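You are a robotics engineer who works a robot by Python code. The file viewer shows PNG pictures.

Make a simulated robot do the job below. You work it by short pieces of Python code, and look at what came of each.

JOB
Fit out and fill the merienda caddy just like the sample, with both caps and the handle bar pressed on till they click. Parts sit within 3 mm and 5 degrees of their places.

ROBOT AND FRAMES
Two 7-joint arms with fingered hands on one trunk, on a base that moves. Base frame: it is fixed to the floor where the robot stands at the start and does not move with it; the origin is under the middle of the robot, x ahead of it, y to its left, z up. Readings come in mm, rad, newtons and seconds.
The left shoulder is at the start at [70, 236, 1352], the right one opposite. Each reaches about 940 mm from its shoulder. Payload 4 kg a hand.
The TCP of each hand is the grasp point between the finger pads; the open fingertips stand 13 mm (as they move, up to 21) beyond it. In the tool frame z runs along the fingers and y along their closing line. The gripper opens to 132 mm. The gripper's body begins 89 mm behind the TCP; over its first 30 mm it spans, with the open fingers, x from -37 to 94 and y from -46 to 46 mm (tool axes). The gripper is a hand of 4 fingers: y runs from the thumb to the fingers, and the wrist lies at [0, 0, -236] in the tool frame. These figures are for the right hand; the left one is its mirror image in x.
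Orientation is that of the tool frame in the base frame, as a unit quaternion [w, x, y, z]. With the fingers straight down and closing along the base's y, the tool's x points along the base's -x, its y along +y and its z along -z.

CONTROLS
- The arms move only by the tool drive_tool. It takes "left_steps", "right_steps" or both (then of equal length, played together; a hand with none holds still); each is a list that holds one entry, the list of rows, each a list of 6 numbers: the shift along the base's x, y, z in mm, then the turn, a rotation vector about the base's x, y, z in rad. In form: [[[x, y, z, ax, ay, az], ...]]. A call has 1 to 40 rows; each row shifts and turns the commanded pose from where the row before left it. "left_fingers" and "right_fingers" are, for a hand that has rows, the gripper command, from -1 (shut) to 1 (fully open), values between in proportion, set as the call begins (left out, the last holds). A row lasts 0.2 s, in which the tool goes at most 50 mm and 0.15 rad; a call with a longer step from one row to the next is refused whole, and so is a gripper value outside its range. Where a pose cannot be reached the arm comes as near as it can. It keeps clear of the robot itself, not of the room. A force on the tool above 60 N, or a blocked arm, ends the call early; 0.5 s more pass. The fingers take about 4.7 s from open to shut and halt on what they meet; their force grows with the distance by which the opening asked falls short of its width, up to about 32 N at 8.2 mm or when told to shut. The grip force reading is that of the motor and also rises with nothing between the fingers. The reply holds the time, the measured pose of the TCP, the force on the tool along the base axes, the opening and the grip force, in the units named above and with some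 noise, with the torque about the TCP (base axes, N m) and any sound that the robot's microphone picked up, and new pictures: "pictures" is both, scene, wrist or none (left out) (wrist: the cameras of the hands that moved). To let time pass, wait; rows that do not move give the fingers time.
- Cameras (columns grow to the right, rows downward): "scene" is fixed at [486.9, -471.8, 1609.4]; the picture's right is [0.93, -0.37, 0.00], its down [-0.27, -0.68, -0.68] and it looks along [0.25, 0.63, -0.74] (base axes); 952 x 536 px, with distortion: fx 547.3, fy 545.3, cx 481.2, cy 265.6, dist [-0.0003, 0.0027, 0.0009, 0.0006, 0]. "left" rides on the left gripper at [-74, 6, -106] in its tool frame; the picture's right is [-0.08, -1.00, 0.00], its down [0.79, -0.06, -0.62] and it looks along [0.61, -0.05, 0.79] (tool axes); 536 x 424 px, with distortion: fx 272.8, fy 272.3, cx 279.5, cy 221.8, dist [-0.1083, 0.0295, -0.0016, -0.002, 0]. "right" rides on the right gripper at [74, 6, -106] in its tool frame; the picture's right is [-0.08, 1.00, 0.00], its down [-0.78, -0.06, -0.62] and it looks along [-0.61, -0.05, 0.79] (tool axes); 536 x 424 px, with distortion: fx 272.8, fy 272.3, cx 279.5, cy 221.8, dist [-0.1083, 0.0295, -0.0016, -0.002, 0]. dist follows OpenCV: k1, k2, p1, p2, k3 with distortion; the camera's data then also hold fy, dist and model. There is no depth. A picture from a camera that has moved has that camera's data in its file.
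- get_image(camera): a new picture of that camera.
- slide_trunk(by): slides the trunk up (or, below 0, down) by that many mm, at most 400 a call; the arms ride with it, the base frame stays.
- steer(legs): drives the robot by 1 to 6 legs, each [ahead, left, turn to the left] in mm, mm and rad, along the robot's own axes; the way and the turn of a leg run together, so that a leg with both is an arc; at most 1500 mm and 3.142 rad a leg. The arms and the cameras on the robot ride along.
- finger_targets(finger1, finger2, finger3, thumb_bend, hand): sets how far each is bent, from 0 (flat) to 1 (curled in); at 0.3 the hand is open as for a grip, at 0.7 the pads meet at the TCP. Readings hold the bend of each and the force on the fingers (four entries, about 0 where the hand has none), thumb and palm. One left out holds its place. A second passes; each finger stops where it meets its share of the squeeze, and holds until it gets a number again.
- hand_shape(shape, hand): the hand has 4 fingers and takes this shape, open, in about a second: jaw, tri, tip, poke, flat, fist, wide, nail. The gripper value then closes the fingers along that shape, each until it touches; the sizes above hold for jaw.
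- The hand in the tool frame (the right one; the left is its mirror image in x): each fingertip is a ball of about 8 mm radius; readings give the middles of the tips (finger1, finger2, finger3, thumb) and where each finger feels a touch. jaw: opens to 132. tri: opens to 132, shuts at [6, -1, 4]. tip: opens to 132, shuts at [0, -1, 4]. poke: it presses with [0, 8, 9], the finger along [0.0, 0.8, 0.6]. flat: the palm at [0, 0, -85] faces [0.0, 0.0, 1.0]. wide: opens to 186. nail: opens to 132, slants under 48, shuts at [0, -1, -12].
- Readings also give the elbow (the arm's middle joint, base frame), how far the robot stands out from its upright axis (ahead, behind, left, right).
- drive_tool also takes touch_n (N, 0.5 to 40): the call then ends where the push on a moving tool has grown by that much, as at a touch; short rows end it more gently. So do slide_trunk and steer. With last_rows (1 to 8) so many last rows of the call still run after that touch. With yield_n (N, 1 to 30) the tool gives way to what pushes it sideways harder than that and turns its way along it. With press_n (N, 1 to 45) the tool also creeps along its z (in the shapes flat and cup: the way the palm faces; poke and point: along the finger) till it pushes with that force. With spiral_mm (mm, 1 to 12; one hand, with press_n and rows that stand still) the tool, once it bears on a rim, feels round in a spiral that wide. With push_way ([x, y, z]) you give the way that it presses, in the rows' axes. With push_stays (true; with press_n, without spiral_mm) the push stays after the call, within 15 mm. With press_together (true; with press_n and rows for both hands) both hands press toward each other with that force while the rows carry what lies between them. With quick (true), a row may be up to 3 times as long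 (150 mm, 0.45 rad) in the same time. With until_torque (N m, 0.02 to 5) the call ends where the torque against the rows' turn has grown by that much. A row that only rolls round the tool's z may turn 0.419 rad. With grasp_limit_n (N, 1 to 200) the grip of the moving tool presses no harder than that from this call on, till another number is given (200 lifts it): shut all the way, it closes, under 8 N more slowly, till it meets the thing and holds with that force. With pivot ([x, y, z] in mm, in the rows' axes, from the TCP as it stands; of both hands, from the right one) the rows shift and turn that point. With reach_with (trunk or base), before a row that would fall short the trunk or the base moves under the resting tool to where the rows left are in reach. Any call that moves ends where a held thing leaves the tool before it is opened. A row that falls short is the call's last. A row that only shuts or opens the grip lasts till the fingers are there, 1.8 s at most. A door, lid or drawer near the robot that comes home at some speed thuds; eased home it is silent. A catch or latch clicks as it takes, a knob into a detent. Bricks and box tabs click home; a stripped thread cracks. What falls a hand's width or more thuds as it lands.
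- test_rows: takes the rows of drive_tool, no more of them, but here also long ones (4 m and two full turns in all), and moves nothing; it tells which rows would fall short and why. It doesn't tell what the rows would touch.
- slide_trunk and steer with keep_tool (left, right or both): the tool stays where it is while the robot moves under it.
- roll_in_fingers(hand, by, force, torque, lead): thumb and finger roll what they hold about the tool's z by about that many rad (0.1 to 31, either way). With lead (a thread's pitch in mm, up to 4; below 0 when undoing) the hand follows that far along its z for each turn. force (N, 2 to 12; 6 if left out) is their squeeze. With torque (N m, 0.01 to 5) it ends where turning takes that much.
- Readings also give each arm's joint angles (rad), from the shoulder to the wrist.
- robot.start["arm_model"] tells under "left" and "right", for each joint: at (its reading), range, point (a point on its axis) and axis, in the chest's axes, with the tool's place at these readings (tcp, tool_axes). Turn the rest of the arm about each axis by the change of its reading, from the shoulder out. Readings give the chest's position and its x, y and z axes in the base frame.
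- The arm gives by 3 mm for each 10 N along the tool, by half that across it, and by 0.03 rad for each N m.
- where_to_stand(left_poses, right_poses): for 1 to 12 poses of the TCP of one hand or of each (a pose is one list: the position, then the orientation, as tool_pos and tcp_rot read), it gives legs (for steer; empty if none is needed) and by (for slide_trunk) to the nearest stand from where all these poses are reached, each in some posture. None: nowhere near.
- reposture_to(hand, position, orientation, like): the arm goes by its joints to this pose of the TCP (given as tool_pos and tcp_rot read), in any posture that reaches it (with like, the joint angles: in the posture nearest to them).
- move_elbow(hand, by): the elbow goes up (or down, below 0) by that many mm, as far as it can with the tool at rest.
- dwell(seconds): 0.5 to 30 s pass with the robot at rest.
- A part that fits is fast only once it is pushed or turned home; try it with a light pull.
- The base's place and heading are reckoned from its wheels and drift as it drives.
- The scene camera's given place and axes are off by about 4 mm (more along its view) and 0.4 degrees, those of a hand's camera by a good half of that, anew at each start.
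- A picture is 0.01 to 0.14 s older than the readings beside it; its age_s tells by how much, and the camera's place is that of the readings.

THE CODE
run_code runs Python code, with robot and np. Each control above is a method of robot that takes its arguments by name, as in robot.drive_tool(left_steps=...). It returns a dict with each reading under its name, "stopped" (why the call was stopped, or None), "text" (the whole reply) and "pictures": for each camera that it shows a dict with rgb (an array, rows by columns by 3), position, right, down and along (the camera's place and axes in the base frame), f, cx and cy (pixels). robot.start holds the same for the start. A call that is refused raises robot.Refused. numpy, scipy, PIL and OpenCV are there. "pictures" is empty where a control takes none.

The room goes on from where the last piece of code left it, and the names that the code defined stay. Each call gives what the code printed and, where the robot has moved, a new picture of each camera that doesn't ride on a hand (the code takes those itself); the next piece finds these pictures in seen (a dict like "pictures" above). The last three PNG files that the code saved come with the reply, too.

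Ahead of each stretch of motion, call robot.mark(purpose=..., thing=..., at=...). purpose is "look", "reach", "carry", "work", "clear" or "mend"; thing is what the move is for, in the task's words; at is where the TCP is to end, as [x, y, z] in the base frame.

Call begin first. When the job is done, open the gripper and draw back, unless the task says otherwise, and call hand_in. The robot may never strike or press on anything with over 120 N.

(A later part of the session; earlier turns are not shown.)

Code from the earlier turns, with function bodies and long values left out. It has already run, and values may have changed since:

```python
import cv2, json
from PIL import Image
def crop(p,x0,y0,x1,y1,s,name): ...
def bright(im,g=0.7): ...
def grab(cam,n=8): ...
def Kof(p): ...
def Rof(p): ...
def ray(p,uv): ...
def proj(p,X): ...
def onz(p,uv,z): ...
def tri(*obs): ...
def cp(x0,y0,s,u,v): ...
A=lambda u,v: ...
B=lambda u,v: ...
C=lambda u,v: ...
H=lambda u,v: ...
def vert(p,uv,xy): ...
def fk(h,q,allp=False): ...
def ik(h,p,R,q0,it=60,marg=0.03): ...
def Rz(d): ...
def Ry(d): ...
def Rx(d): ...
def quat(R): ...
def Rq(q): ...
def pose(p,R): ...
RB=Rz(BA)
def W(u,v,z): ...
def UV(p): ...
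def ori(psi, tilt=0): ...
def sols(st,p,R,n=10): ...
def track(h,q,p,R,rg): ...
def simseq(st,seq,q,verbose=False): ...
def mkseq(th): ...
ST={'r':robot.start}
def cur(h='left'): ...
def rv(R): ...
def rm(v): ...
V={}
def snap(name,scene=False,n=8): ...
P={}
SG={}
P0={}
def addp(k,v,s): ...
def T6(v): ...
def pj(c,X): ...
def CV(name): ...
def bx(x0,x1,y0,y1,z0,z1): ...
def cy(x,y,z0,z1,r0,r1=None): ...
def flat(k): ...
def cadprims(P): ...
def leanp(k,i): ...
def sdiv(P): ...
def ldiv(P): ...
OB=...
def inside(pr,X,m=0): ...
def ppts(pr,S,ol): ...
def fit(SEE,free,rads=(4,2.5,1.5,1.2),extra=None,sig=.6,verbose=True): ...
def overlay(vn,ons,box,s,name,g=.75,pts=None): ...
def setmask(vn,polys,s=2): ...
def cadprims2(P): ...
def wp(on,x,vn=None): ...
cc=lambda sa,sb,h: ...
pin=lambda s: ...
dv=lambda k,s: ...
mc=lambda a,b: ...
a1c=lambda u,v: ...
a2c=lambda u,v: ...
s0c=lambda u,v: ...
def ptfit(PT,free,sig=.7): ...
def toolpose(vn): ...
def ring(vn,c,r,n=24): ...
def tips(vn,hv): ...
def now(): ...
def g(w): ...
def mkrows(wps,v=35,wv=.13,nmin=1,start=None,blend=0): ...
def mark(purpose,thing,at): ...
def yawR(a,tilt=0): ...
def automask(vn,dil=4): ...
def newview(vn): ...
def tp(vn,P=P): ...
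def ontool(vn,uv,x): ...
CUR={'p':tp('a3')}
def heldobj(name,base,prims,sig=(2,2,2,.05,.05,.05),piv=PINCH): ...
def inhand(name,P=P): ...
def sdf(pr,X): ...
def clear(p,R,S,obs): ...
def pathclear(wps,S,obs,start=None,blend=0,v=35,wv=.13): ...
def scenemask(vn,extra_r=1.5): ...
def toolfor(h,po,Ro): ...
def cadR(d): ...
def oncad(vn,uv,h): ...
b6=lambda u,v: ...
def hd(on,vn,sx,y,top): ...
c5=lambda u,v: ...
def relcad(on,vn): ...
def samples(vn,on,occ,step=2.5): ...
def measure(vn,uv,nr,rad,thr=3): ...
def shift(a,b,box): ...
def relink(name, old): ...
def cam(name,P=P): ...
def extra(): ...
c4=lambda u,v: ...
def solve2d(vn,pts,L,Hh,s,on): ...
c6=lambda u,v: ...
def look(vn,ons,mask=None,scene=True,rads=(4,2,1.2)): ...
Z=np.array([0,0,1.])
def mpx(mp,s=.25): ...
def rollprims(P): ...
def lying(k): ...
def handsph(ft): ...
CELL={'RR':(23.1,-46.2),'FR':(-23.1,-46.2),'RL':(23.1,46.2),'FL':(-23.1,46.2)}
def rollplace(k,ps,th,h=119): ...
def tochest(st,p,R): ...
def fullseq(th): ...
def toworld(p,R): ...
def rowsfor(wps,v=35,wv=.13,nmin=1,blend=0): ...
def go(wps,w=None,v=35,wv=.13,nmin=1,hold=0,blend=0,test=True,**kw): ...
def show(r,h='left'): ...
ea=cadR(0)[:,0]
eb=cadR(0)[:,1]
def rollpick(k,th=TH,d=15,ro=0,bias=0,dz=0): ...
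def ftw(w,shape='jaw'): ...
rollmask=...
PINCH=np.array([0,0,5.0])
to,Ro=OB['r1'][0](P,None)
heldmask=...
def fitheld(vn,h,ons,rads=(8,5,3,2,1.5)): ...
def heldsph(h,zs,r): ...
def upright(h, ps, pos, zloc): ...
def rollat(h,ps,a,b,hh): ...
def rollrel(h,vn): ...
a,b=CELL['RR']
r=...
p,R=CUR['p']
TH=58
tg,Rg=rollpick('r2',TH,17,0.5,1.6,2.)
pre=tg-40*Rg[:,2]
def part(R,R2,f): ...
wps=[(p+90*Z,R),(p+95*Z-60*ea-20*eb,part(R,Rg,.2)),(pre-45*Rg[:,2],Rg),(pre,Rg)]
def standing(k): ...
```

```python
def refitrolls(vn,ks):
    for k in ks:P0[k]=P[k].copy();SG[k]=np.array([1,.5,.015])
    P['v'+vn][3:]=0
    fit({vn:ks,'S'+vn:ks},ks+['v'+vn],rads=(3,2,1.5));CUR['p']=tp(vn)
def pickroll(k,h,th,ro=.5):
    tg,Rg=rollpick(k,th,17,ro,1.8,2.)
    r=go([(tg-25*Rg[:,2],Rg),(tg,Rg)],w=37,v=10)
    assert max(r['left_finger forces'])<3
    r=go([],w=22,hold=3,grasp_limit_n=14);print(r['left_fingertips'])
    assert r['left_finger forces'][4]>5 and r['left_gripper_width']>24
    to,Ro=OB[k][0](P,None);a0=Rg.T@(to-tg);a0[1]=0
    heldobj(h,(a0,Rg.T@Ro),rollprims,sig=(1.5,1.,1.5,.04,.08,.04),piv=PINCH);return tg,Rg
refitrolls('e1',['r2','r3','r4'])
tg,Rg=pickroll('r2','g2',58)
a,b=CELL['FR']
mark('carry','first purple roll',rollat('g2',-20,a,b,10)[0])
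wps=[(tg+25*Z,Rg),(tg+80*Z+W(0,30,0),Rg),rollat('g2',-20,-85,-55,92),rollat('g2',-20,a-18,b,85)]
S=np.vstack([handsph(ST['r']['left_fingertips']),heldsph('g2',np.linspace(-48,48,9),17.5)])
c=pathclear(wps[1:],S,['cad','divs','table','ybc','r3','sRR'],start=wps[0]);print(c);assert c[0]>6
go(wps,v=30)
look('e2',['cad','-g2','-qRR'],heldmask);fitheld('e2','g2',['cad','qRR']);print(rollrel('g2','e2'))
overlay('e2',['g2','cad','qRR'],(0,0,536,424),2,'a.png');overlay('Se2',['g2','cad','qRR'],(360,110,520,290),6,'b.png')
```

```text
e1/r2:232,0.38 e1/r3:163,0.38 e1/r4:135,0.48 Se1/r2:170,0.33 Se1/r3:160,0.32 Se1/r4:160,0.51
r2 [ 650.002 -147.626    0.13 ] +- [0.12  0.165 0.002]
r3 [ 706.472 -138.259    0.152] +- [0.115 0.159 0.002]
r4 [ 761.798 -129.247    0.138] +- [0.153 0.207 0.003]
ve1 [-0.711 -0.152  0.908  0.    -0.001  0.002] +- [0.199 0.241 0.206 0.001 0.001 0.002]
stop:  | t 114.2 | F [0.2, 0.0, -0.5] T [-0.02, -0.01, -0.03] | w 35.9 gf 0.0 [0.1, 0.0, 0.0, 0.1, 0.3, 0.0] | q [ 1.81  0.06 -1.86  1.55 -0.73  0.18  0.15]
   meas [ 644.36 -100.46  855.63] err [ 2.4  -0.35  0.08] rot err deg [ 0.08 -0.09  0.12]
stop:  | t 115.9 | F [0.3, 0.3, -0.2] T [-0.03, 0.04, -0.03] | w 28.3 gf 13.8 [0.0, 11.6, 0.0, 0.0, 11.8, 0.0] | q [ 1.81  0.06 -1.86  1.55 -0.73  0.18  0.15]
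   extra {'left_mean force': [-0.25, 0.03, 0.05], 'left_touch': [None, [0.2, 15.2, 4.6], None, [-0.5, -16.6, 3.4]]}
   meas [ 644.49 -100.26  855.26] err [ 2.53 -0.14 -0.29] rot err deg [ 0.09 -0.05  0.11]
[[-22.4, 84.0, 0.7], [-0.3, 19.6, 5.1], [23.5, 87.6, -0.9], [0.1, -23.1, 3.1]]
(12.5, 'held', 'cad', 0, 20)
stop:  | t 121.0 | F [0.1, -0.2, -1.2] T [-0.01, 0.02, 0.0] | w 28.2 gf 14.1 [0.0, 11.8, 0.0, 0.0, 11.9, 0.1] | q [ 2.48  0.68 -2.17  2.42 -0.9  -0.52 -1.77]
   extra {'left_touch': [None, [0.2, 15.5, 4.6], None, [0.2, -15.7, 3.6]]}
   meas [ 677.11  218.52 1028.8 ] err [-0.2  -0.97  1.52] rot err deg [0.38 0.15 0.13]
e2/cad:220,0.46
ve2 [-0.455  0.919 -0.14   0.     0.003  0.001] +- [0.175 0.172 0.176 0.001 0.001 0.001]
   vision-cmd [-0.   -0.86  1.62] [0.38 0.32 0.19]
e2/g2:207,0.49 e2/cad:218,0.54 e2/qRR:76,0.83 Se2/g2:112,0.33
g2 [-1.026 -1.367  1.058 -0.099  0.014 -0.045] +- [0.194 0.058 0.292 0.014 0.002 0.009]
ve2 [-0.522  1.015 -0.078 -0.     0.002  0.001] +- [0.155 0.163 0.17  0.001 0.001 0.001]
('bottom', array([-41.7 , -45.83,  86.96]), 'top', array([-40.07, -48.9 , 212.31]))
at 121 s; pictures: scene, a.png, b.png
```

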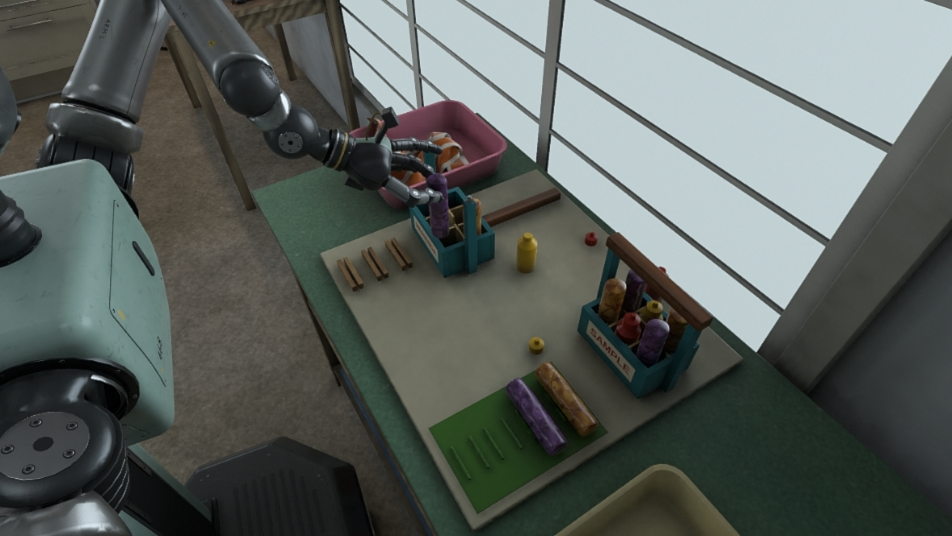

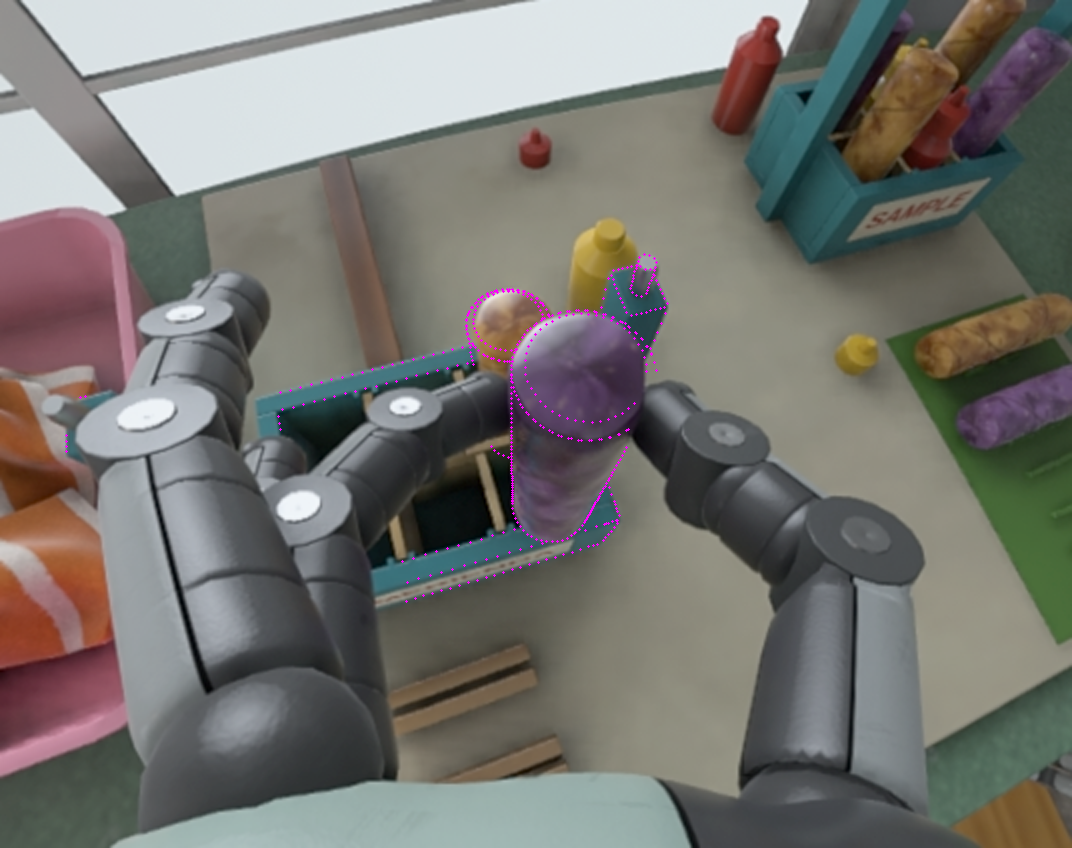

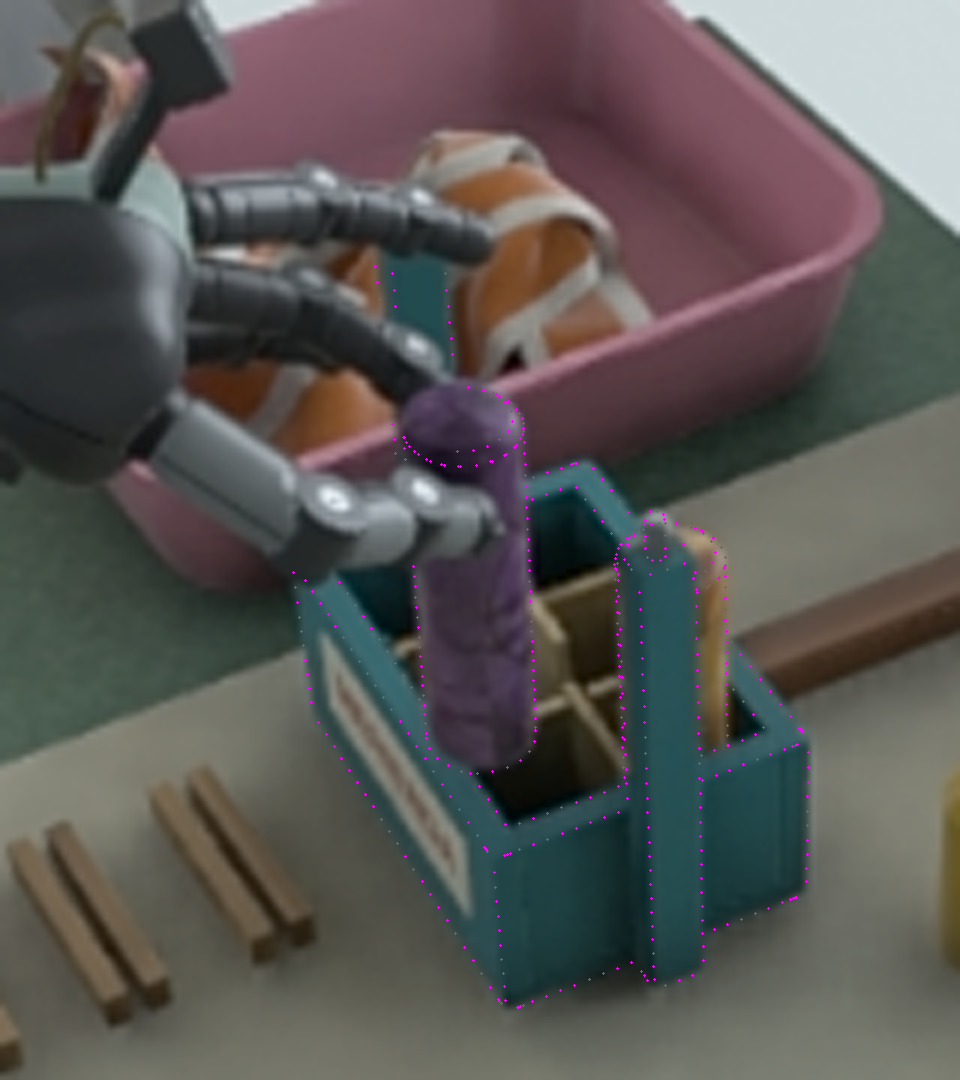

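```python
def setroll(h,cell,ps,vn,obs,htop=80):
    a,b=CELL[cell];Sh=handsph(ST['r']['left_fingertips'])
    wps=[rollat(h,ps,a,b,htop),rollat(h,ps,a,b,76),rollat(h,ps,a,b,8)]
    So=handsph(np.array([[-23,102,-11],[0,29,5],[23,102,-11],[0,-31,4]],float))
    c1=pathclear(wps,Sh,['cad','divs']+obs);c2=pathclear([wps[0]],So,['cad']+obs,start=wps[2]);print(c1,c2);assert min(c1[0],c2[0])>4
    tx=robot.test_rows(left_steps=[rowsfor(wps)])['text'];assert tx.startswith('every'),tx
    go(wps[:2],v=15)
    r=go([rollat(h,ps,a,b,20)],v=5,touch_n=4)
    look(vn,['cad','-'+h]+['-'+o for o in obs],heldmask);fitheld(vn,h,['cad']+obs,rads=(2,2,1.5));print(rollrel(h,vn))
    assert not r['stopped']
    r=go([rollat(h,ps,a,b,15),rollat(h,ps,a,b,6)],v=2,touch_n=2)
    look(vn+'b',['cad','-'+h]+['-'+o for o in obs],heldmask);fitheld(vn+'b',h,['cad']+obs,rads=(2,2,1.5));print(rollrel(h,vn+'b'))
    overlay(vn+'b',[h,'cad']+obs,(0,0,536,424),2,'a.png');overlay('S'+vn+'b',[h,'cad']+obs,(360,110,520,290),6,'b.png')
setroll('g2','FR',-22,'e3',['qRR'])
```

```text
(16.5, 'f3', 'divs', 3, 2) (9.3, 'f3', 'cad', 4, 0)
stop:  | t 122.0 | F [-0.5, 0.3, -0.7] T [0.02, -0.03, -0.04] | w 28.2 gf 13.8 [0.0, 11.8, 0.1, 0.0, 11.9, 0.1] | q [ 2.37  0.79 -2.15  2.38 -0.81 -0.57 -1.97]
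   extra {'left_touch': [None, [0.0, 15.0, 5.7], None, [-0.2, -15.8, 3.0]]}
   meas [ 695.87  223.78 1017.92] err [1.69 0.6  0.04] rot err deg [-0.18 -0.08  0.02]
stop:  | t 124.8 | F [-1.0, -0.4, -0.4] T [-0.03, 0.01, -0.01] | w 27.7 gf 13.6 [0.0, 11.6, 0.0, 0.0, 11.8, 0.1] | q [ 2.17  0.81 -2.14  2.37 -0.74 -0.74 -2.09]
   extra {'left_touch': [None, [-0.3, 16.2, 6.1], None, [0.4, -14.3, 3.8]]}
   meas [696.19 223.04 961.82] err [ 2.02 -0.14 -0.06] rot err deg [-0.31 -0.03  0.14]
e3/cad:263,0.31
ve3 [ 0.431  0.43  -1.199  0.002  0.001  0.001] +- [0.114 0.135 0.121 0.001 0.001 0.001]
   vision-cmd [ 2.07 -0.21 -1.  ] [-0.22  0.03  0.18]
e3/g2:198,0.44 e3/cad:280,0.39 e3/qRR:110,0.67 Se3/g2:73,0.55
g2 [-0.949 -0.236  1.531  0.037  0.017  0.018] +- [0.203 0.096 0.305 0.024 0.002 0.015]
ve3 [ 0.206  0.701 -1.003  0.001 -0.     0.001] +- [0.118 0.122 0.112 0.001 0.001 0.001]
('bottom', array([-21.5 , -47.86,  18.91]), 'top', array([-20.44, -45.36, 144.28]))
stop: stopped in row 7 (left hand): the force on the tool changed by as much as was asked; the commanded pose now lies on the row's line, as far along as the tool got | t 127.0 | F [0.0, 0.5, 0.0] T [0.0, -0.01, 0.01] | w 27.7 gf 14.3 [0.0, 11.9, 0.0, 0.0, 11.8, 0.0] | q [ 2.15  0.81 -2.15  2.38 -0.73 -0.78 -2.11]
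   extra {'left_touch': [None, [0.4, 16.5, 5.3], None, [0.3, -15.2, 2.5]]}
   meas [693.95 222.81 950.34] err [0.38 0.36 2.15] rot err deg [ 0.06 -0.   -0.32]
e3b/cad:287,0.53
ve3b [-1.278 -0.49  -0.225  0.001  0.003  0.002] +- [0.11  0.135 0.102 0.001 0.001 0.001]
   vision-cmd [-0.3  -0.33 -0.05] [0.05 0.17 0.12]
e3b/g2:173,0.40 e3b/cad:289,0.52 e3b/qRR:99,0.63 Se3b/g2:68,0.65
g2 [-0.639 -0.425  1.455 -0.05   0.029 -0.021] +- [0.223 0.061 0.328 0.025 0.003 0.015]
ve3b [-1.415 -0.304 -0.102  0.001  0.001  0.002] +- [0.102 0.121 0.094 0.001 0.001 0.001]
('bottom', array([-24.23, -43.94,   7.97]), 'top', array([-23.23, -46.22, 133.35]))
at 127 s; pictures: scene, a.png, b.png
```

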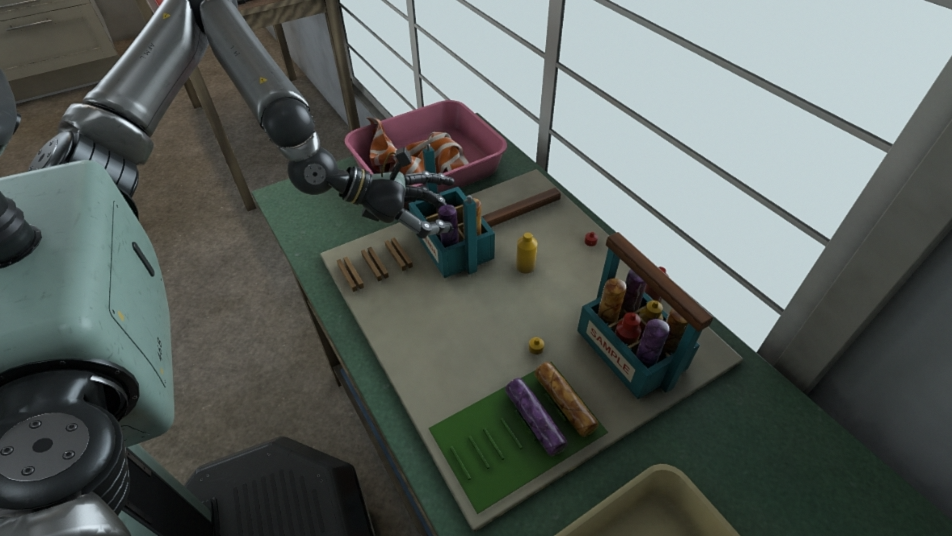

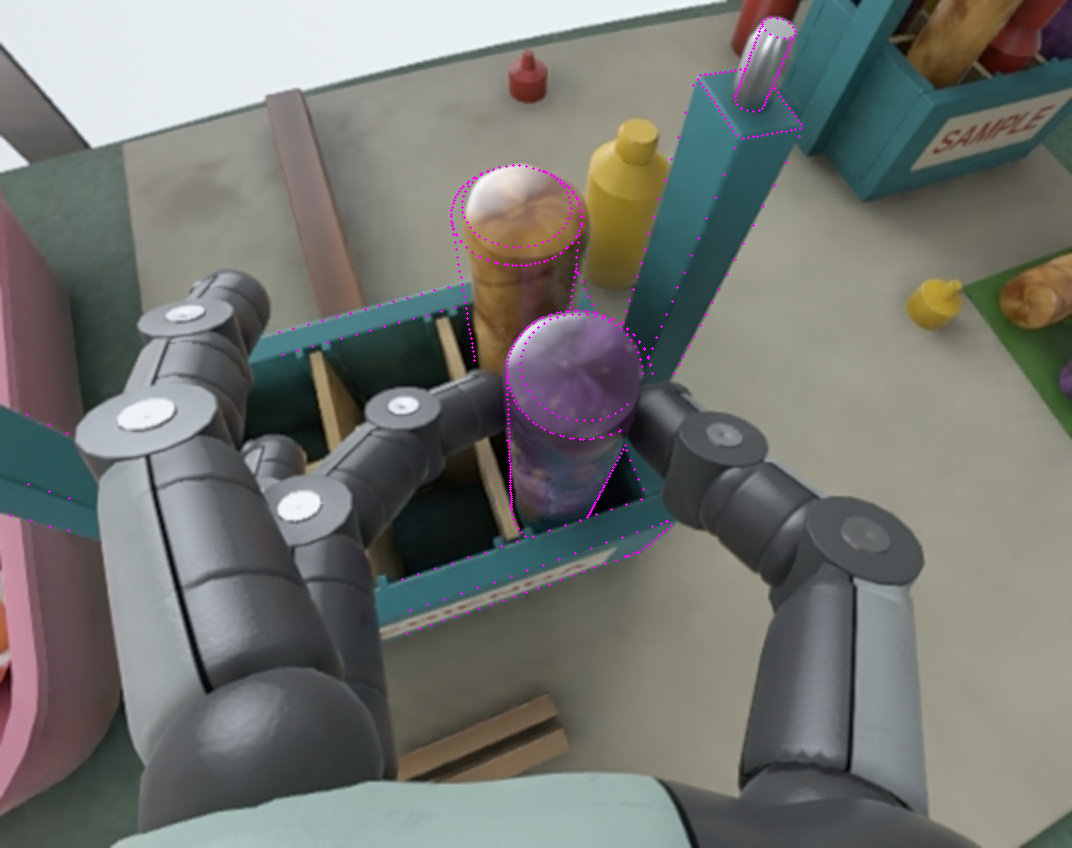

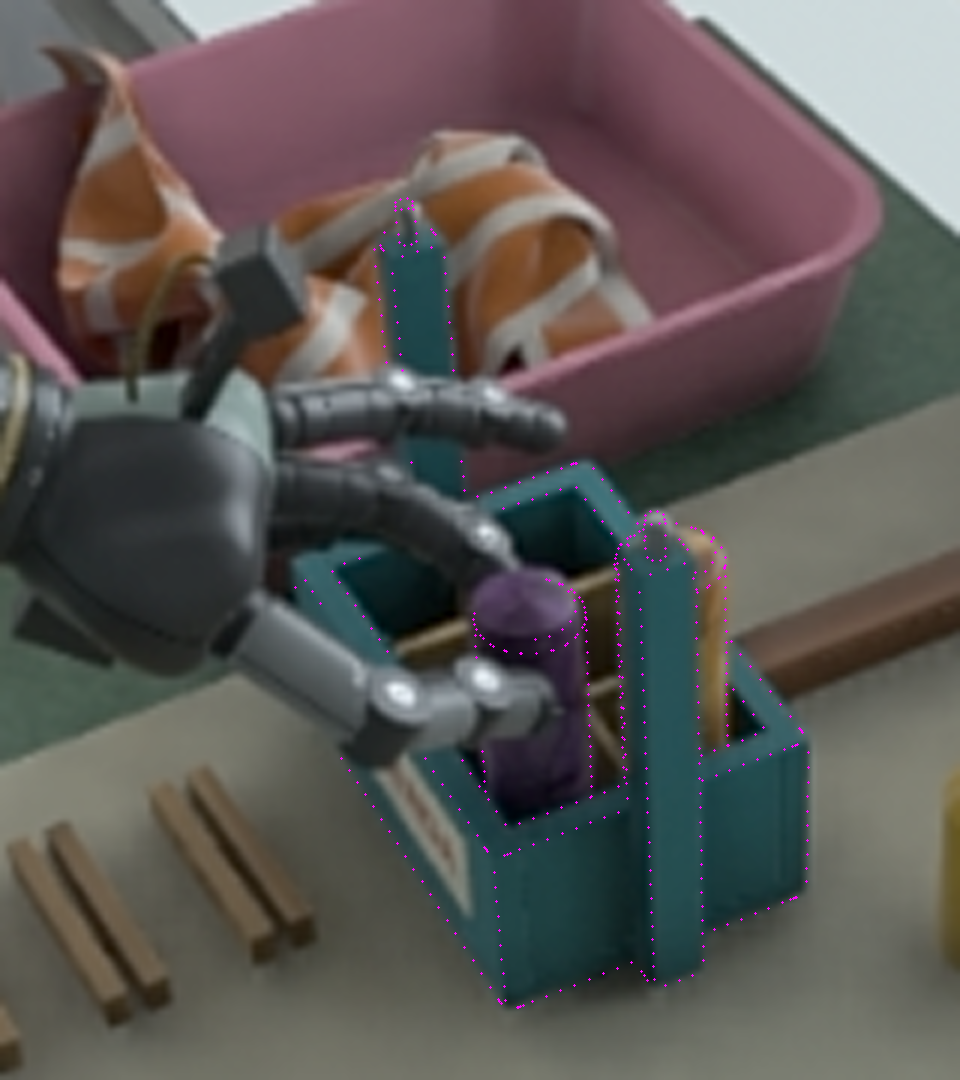

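```python
def rollprims(P): r,h=P['roll'];return [cy(0,0,-h+5,h-5,r),cy(0,0,h-5,h-1.5,r,r-1.5),cy(0,0,-h+1.5,-h+5,r-1.5,r)]
for k in ['qRR','g2','g1b','r3','r4']:OB[k]=(OB[k][0],rollprims)
_samples=samples
def samples(vn,on,occ,step=2.5):
    out=_samples(vn,on,occ,step)
    if OB[on][1] is rollprims: # keep only the outline of a roll
        c=cam(vn);t,R=OB[on][0](P,vn);ol=R.T@(c[0]-t);prs=rollprims(P);o2=[]
        for i,S,uv,nr in out:
            X=ppts(prs[i],S,ol);d=X-ol;d/=np.linalg.norm(d,axis=1)[:,None];Y=X[:,None]+d[:,None]*np.arange(.5,30,.5)[None,:,None]
            k=~np.any([inside(q,Y,-.05).any(1) for q in prs],0)
            if k.any():o2.append((i,S[k],uv[k],nr[k]))
        return o2
    return out
fit({'e2':['qRR','-cad','-g2'],'e3':['qRR','-cad','-g2'],'e3b':['qRR','-cad','-g2'],'Se2':['qRR','-cad','-g2'],'Se1':['qRR','-cad']},['qRR'],rads=(6,4,2.5,2))
for vn in ['e2','e3','e3b']:
    fit({vn:['g2','-cad'],'S'+vn:['g2','-cad']},['g2'],rads=(4,3,2.5,2.5),verbose=False);print(rollrel('g2',vn),P['g2'])
Image.fromarray(np.hstack([cv2.resize(bright(V[v]['rgb'],.6)[145:280,240:330],None,fx=5,fy=5,interpolation=cv2.INTER_CUBIC) for v in ['e2','e3','e3b']])).save('b.png')
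overlay('e3b',['g2','cad','qRR'],(200,70,360,290),5,'a.png',g=.6)
```

```text
e2/qRR:48,0.32 e3/qRR:75,0.42 e3b/qRR:84,0.46 Se2/qRR:51,0.27 Se1/qRR:51,0.28
qRR [ 20.335 -47.188   0.01    0.022] +- [0.446 0.24  0.002 0.004]
('bottom', array([-41.52, -46.22,  86.98]), 'top', array([-40.21, -48.23, 212.36])) [-0.91 -0.69  0.8  -0.    0.01  0.01]
('bottom', array([-21.62, -48.52,  18.99]), 'top', array([-20.75, -44.24, 144.31])) [-0.68  0.39  1.01  0.01  0.01 -0.01]
('bottom', array([-24.47, -44.2 ,   8.25]), 'top', array([-23.29, -45.38, 133.64])) [-0.71  0.29  1.01  0.    0.03 -0.  ]
at 127 s; pictures: b.png, a.png
```

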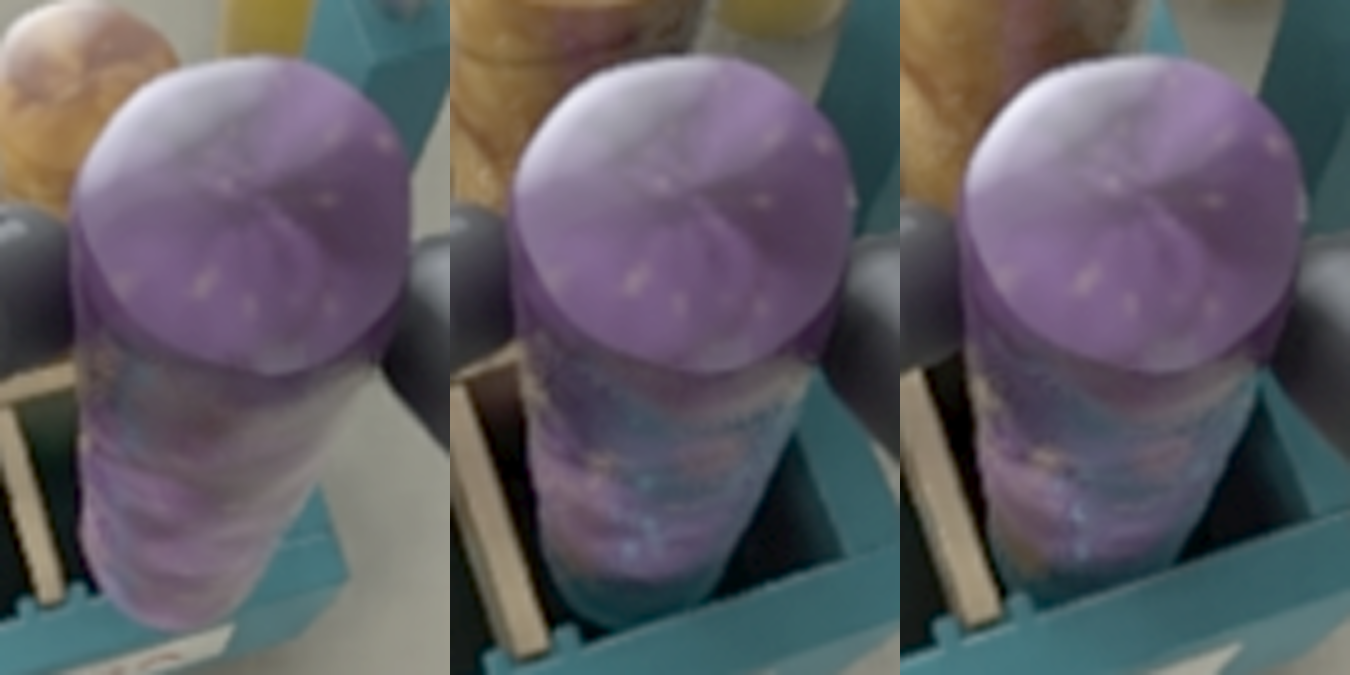

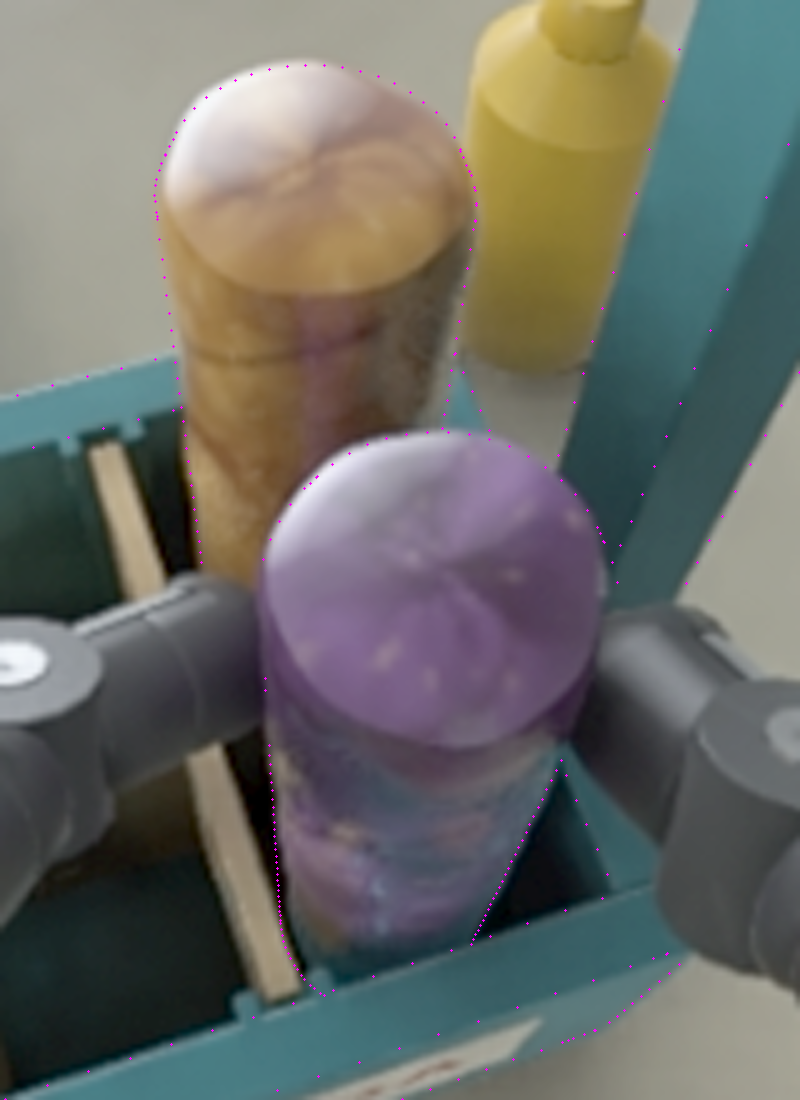

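```python
p,R=CUR['p']=tp('e3b');mark('clear','first purple roll',p+40*Z)
go([],w=42,hold=2)
addp('qFR',[-23.1,-46.2,0,0],[3,3,.01,.01]);OB['qFR']=(standing('qFR'),rollprims);SG['qRR'][2:]=.01;P['qRR'][:]=[22.5,-48,0,0]
TH=56
tg,Rg=rollpick('r3',TH,17,0,1.8,2.);pre=tg-40*Rg[:,2]
f=cadR(-22)[:,0]
wps=[(p+30*Z-25*f,R),(p+55*Z-70*f-10*eb,part(R,Rg,.1)),(pre-45*Rg[:,2],Rg),(pre,Rg)]
S=handsph(ST['r']['left_fingertips']);c=pathclear(wps,S,['cad','ybc','table','r3','r4','sRR']),pathclear(wps,S,['sFR']);print(c);assert c[0][0]>7 and c[1][0]>2.5
mark('reach','second purple roll',tg)
go(wps)
look('f1',['r3','r4','mat'],rollmask,rads=(5,3,2));refitrolls('f1',['r3','r4'])
overlay('f1',['r3','r4','mat'],(0,0,536,424),2,'a.png')
tg,Rg=rollpick('r3',TH,17,0,1.8,2.);to,Ro=OB['r3'][0](P,None);heldobj('g3',(Rg.T@(to-tg),Rg.T@Ro),rollprims)
a,b=CELL['RL']
for ps in (-38,-42,-46):
    wps=[(tg,Rg),(tg+80*Z+W(0,30,0),Rg),rollat('g3',-20,-100,-40,100),rollat('g3',ps,-50,40,102),rollat('g3',ps,a,b,102),rollat('g3',ps,a,b,8)]
    print(ps,robot.test_rows(left_steps=[rowsfor(wps,v=50,wv=.2)])['text'][:200],pathclear(wps[2:],handsph(ftw(30,'tip')),['cad','sRR','sFR'],start=wps[1]))
```

```text
stop:  | t 128.7 | F [0.2, 0.3, -0.1] T [0.03, -0.01, -0.02] | w 41.6 gf 0.1 [0.0, 0.0, 0.0, 0.1, 0.0, 0.0] | q [ 2.15  0.81 -2.15  2.38 -0.73 -0.78 -2.11]
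   extra {'left_mean force': [0.01, 0.0, 0.08]}
   meas [693.84 222.8  950.24] err [ 0.33  0.13 -0.17] rot err deg [-0.06 -0.07 -0.09]
((9.3, 'f1', 'cad', 4, 1), (5.7, 'thumb', 'sFR', 0, 0))
21 left hand would fall short: row 3 (row 3: joint 4 at its end (1 is at the shoulder); short by 22.0 mm and 0.105 rad; another posture of the arm reaches the last pose; with reach_with the robot looks for a place from which the rows are in reach)
left fingertips at the last pose, as now bent (base frame): [[588.0, -58.0, 886.0], [664.0, -76.0, 884.0], [593.0, -96.0, 911.0], [722.0, -66.0, 886.0]]
Traceback (most recent call last):
  File "code72", line 11, in <module>
    go(wps)
    ~~^^^^^
  File "code57", line 12, in go
    if not tx.startswith('every row'): print(len(rows),tx); raise RuntimeError('out of reach')
                                                            ^^^^^^^^^^^^^^^^^^^^^^^^^^^^^^^^^^
RuntimeError: out of reach
at 129 s; pictures: scene
```

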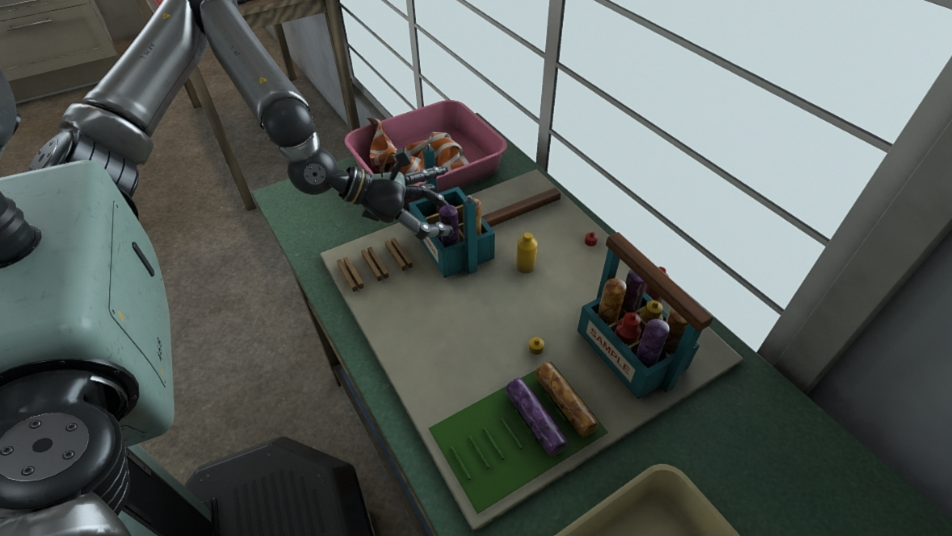

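```python
wps=[(p+40*Z-10*f,R),(p+90*Z-25*f-15*eb,part(R,Rg,.05)),(p+90*Z-45*ea-110*eb,part(R,Rg,.35)),(pre-45*Rg[:,2],Rg),(pre,Rg)]
c=pathclear(wps,S,['cad','ybc','table','r3','r4','sRR']),pathclear(wps,S,['sFR']);print(c);assert c[0][0]>7 and c[1][0]>2.5
go(wps)
look('f1',['r3','r4','mat'],rollmask,rads=(5,3,2));refitrolls('f1',['r3','r4'])
overlay('f1',['r3','r4','mat'],(0,0,536,424),2,'a.png')
tg,Rg=rollpick('r3',TH,17,0,1.8,2.);to,Ro=OB['r3'][0](P,None);heldobj('g3',(Rg.T@(to-tg),Rg.T@Ro),rollprims)
a,b=CELL['RL']
for ps in (-38,-42,-46):
    wps=[(tg,Rg),(tg+80*Z+W(0,30,0),Rg),rollat('g3',-20,-60,-40,102),rollat('g3',ps,-20,36,102),rollat('g3',ps,a,b,102),rollat('g3',ps,a,b,8)]
    print(ps,robot.test_rows(left_steps=[rowsfor(wps,v=50,wv=.2)])['text'][:200],pathclear(wps[2:],handsph(ftw(30,'tip')),['cad','sRR','sFR'],start=wps[1]))
```

```text
((9.2, 'f3', 'cad', 4, 0), (4.9, 'thumb', 'sFR', 0, 0))
stop:  | t 133.7 | F [-0.5, 0.7, -0.6] T [-0.01, 0.01, 0.01] | w 42.2 gf 0.0 [0.1, 0.1, 0.0, 0.0, 0.0, 0.0] | q [ 1.73  0.14 -1.69  1.43 -0.9   0.23 -0.04]
   meas [692.86 -69.36 888.96] err [-1.16 -0.69  0.33] rot err deg [ 0.37  0.1  -0.19]
f1/r3:159,0.41 f1/r4:109,0.47 f1/mat:33,1.64
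vf1 [-0.275 -0.49   1.694  0.002 -0.002  0.001] +- [0.11  0.195 0.179 0.001 0.002 0.001]
   vision-cmd [-0.45 -1.58  1.11] [ 0.5   0.01 -0.14]
f1/r3:159,0.30 f1/r4:105,0.32 Sf1/r3:115,0.29 Sf1/r4:114,0.24
r3 [ 706.076 -138.686    0.147] +- [0.125 0.284 0.002]
r4 [ 761.534 -129.605    0.159] +- [0.13  0.306 0.003]
vf1 [-0.348 -1.215  1.065  0.    -0.     0.001] +- [0.215 0.357 0.232 0.001 0.002 0.002]
-38 every row is in reach
left fingertips at the last pose, as now bent (base frame): [[790.0, 408.0, 976.0], [752.0, 346.0, 948.0], [768.0, 423.0, 939.0], [719.0, 297.0, 950.0]] (8.9, 'f2', 'cad', 4, 23)
-42 every row is in reach
left fingertips at the last pose, as now bent (base frame): [[795.0, 404.0, 976.0], [753.0, 345.0, 948.0], [774.0, 420.0, 939.0], [717.0, 299.0, 950.0]] (8.8, 'f3', 'cad', 6, 19)
-46 every row is in reach
left fingertips at the last pose, as now bent (base frame): [[801.0, 399.0, 976.0], [755.0, 344.0, 948.0], [781.0, 417.0, 939.0], [716.0, 300.0, 950.0]] (6.6, 'f3', 'cad', 6, 20)
at 134 s; pictures: scene, a.png
```

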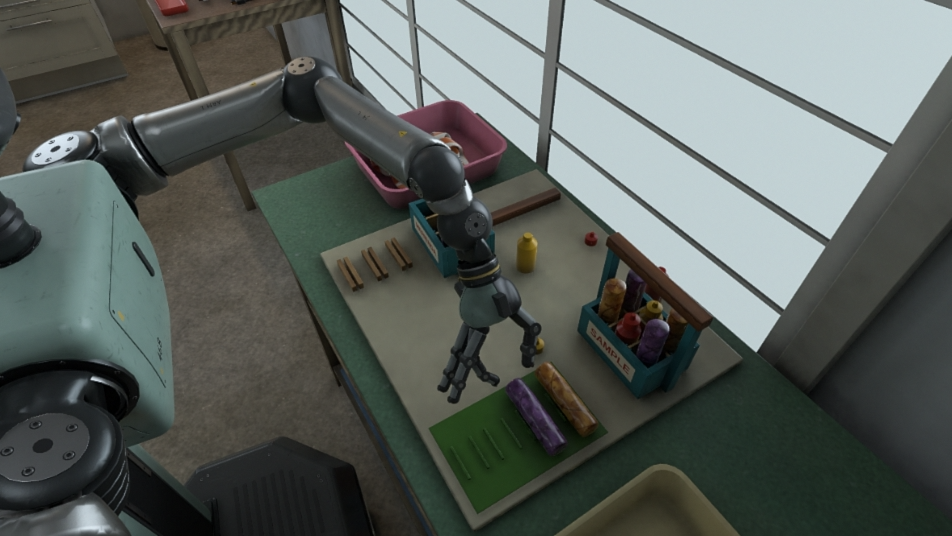

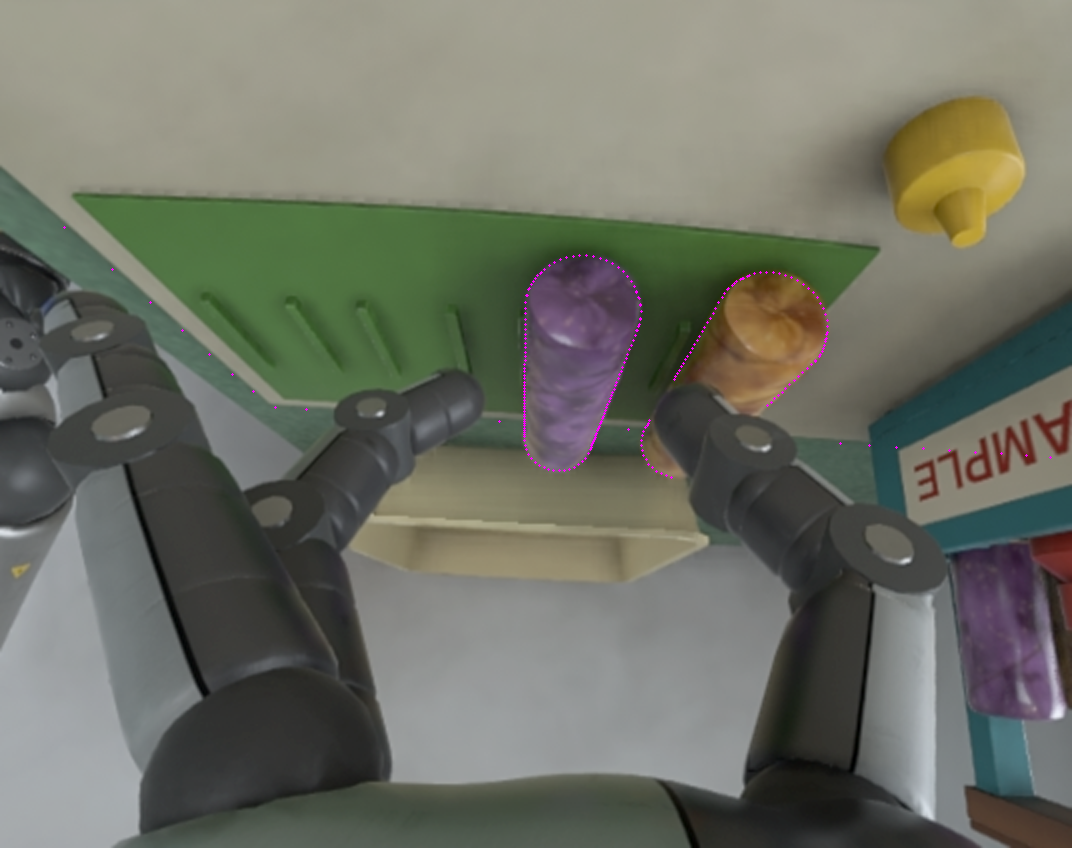

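```python
def line3(v1,a,b,v2,c):
    o,d1=ray(CV(v1),a);_,d2=ray(CV(v1),b);n=np.cross(d1,d2);o2,d=ray(CV(v2),c);return o2+d*((o-o2)@n)/(d@n)
for uv in [B(420,310),B(600,243),B(860,135)]:print(UV(line3('c3',H(860,63),H(1065,75),'S0',uv)))
print(UV(line3('c3',H(860,63),H(1065,75),'d4',H(390,243))),UV(line3('c3',H(860,63),H(1065,75),'d4',H(560,70))))
yc=tri((CV('S0'),C(585,108)),(CV('f1'),H(966,238)),(CV('e3b'),H(956,286)));print(yc,UV(yc[0]))
```

```text
[716.55 276.46 889.46]
[802.93 283.16 883.19]
[937.62 292.11 880.86]
[750.61 286.52 850.1 ] [925.06 295.94 857.89]
(array([766.62, -21.59, 853.66]), array([1.24, 1.25, 0.62])) [ 752.8  -146.51  853.66]
at 134 s; pictures: none, as the robot has not moved
```

```python
addp('yc',yc[0][:2],3);OB['ycc']=(lambda P,v:(np.r_[P['yc'],P['zb']],np.eye(3)),lambda P:[cy(0,0,0,25,13)])
OB['tub']=(lambda P,v:(np.zeros(3),RB),lambda P:[bx(650,990,272,540,822,900)])
def pickroll(k,h,th,ro=0,bias=2.8):
    tg,Rg=rollpick(k,th,17,ro,bias,2.)
    print(clear(tg,Rg,handsph(ftw(37,'tip')),['ycc','ybc','cad']))
    r=go([(tg-25*Rg[:,2],Rg),(tg,Rg)],w=37,v=10)
    assert max(r['left_finger forces'])<3
    r=go([],w=22,hold=3,grasp_limit_n=14);print(r['left_fingertips'])
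    assert r['left_finger forces'][4]>5 and r['left_gripper_width']>24
    to,Ro=OB[k][0](P,None);a0=Rg.T@(to-tg);a0[1]=0
    heldobj(h,(a0,Rg.T@Ro),rollprims,sig=(1.5,1.,1.5,.04,.08,.04),piv=PINCH);return tg,Rg
tg,Rg=pickroll('r3','g3',56.5)
a,b=CELL['RL']
mark('carry','second purple roll',rollat('g3',-42,a,b,10)[0])
wps=[(tg+25*Z,Rg),(tg+80*Z+W(0,30,0),Rg),rollat('g3',5,-82,-75,104),rollat('g3',-22,-66,-15,108),rollat('g3',-40,-22,36,108),rollat('g3',-43,a,b-3,104)]
S=np.vstack([handsph(ST['r']['left_fingertips']),heldsph('g3',np.linspace(-48,48,9),17.5)])
c=pathclear(wps[1:],S,['cad','divs','table','ybc','r4','sRR','sFR','tub','ycc'],start=wps[0]);print(c);assert c[0]>8
go(wps,v=30)
look('f2',['cad','-g3','-qRR','-qFR'],heldmask);fitheld('f2','g3',['cad','qRR','qFR'],rads=(8,5,3,2.5,2.5));print(rollrel('g3','f2'))
overlay('f2',['g3','cad','qRR','qFR'],(0,0,536,424),2,'a.png');overlay('Sf2',['g3','cad','qRR','qFR'],(360,110,520,290),6,'b.png')
```

```text
(37.8, 'thumb', 'ycc', 0)
stop:  | t 135.0 | F [0.4, -0.1, -0.3] T [0.02, -0.01, -0.01] | w 36.7 gf 0.1 [0.0, 0.1, 0.0, 0.1, 0.0, 0.1] | q [ 1.68  0.08 -1.72  1.36 -0.87  0.2  -0.07]
   meas [697.02 -89.66 855.2 ] err [ 0.78  1.7  -0.3 ] rot err deg [-0.16  0.05 -0.08]
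stop:  | t 136.7 | F [-0.1, -0.5, -0.7] T [-0.02, -0.03, 0.01] | w 27.4 gf 14.2 [0.0, 12.1, 0.0, 0.0, 11.9, 0.0] | q [ 1.68  0.08 -1.72  1.36 -0.87  0.2  -0.07]
   extra {'left_mean force': [-0.08, 0.01, -0.03], 'left_touch': [None, [-0.7, 16.1, 6.1], None, [-1.0, -15.7, 5.5]]}
   meas [697.11 -89.95 855.11] err [ 0.87  1.4  -0.39] rot err deg [-0.17  0.05 -0.04]
[[-22.7, 82.5, 1.0], [-0.3, 20.8, 5.0], [23.0, 85.9, 0.9], [0.4, -22.9, 3.1]]
(9.8, 'f3', 'cad', 6, 23)
stop:  | t 143.1 | F [-0.3, -0.2, -0.3] T [-0.01, -0.03, -0.01] | w 27.0 gf 13.9 [0.1, 12.0, 0.1, 0.1, 12.0, 0.1] | q [ 2.37  1.2  -2.16  2.08 -0.62  0.07 -2.81]
   extra {'left_touch': [None, [-0.8, 15.8, 5.4], None, [-1.2, -16.5, 4.4]]}
   meas [ 731.91  319.52 1046.1 ] err [-0.71  2.02 -0.3 ] rot err deg [-0.03  0.51  0.17]
f2/cad:314,0.25
vf2 [ 0.315  1.074  0.255  0.001 -0.001 -0.001] +- [0.111 0.105 0.224 0.001 0.001 0.001]
   vision-cmd [ 0.28  3.53 -0.11] [0.03 0.47 0.1 ]
f2/g3:134,0.51 f2/cad:325,0.31 f2/qRR:54,0.46 f2/qFR:32,0.20 Sf2/g3:79,0.33
g3 [ 0.935 -0.252  2.314  0.019  0.006 -0.013] +- [0.19  0.106 0.332 0.033 0.002 0.022]
vf2 [ 0.342  1.167 -0.22   0.001 -0.001 -0.001] +- [0.097 0.095 0.161 0.001 0.001 0.001]
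('bottom', array([ 21.71,  44.52, 101.34]), 'top', array([ 25.08,  45.8 , 226.69]))
at 143 s; pictures: scene, a.png, b.png
```

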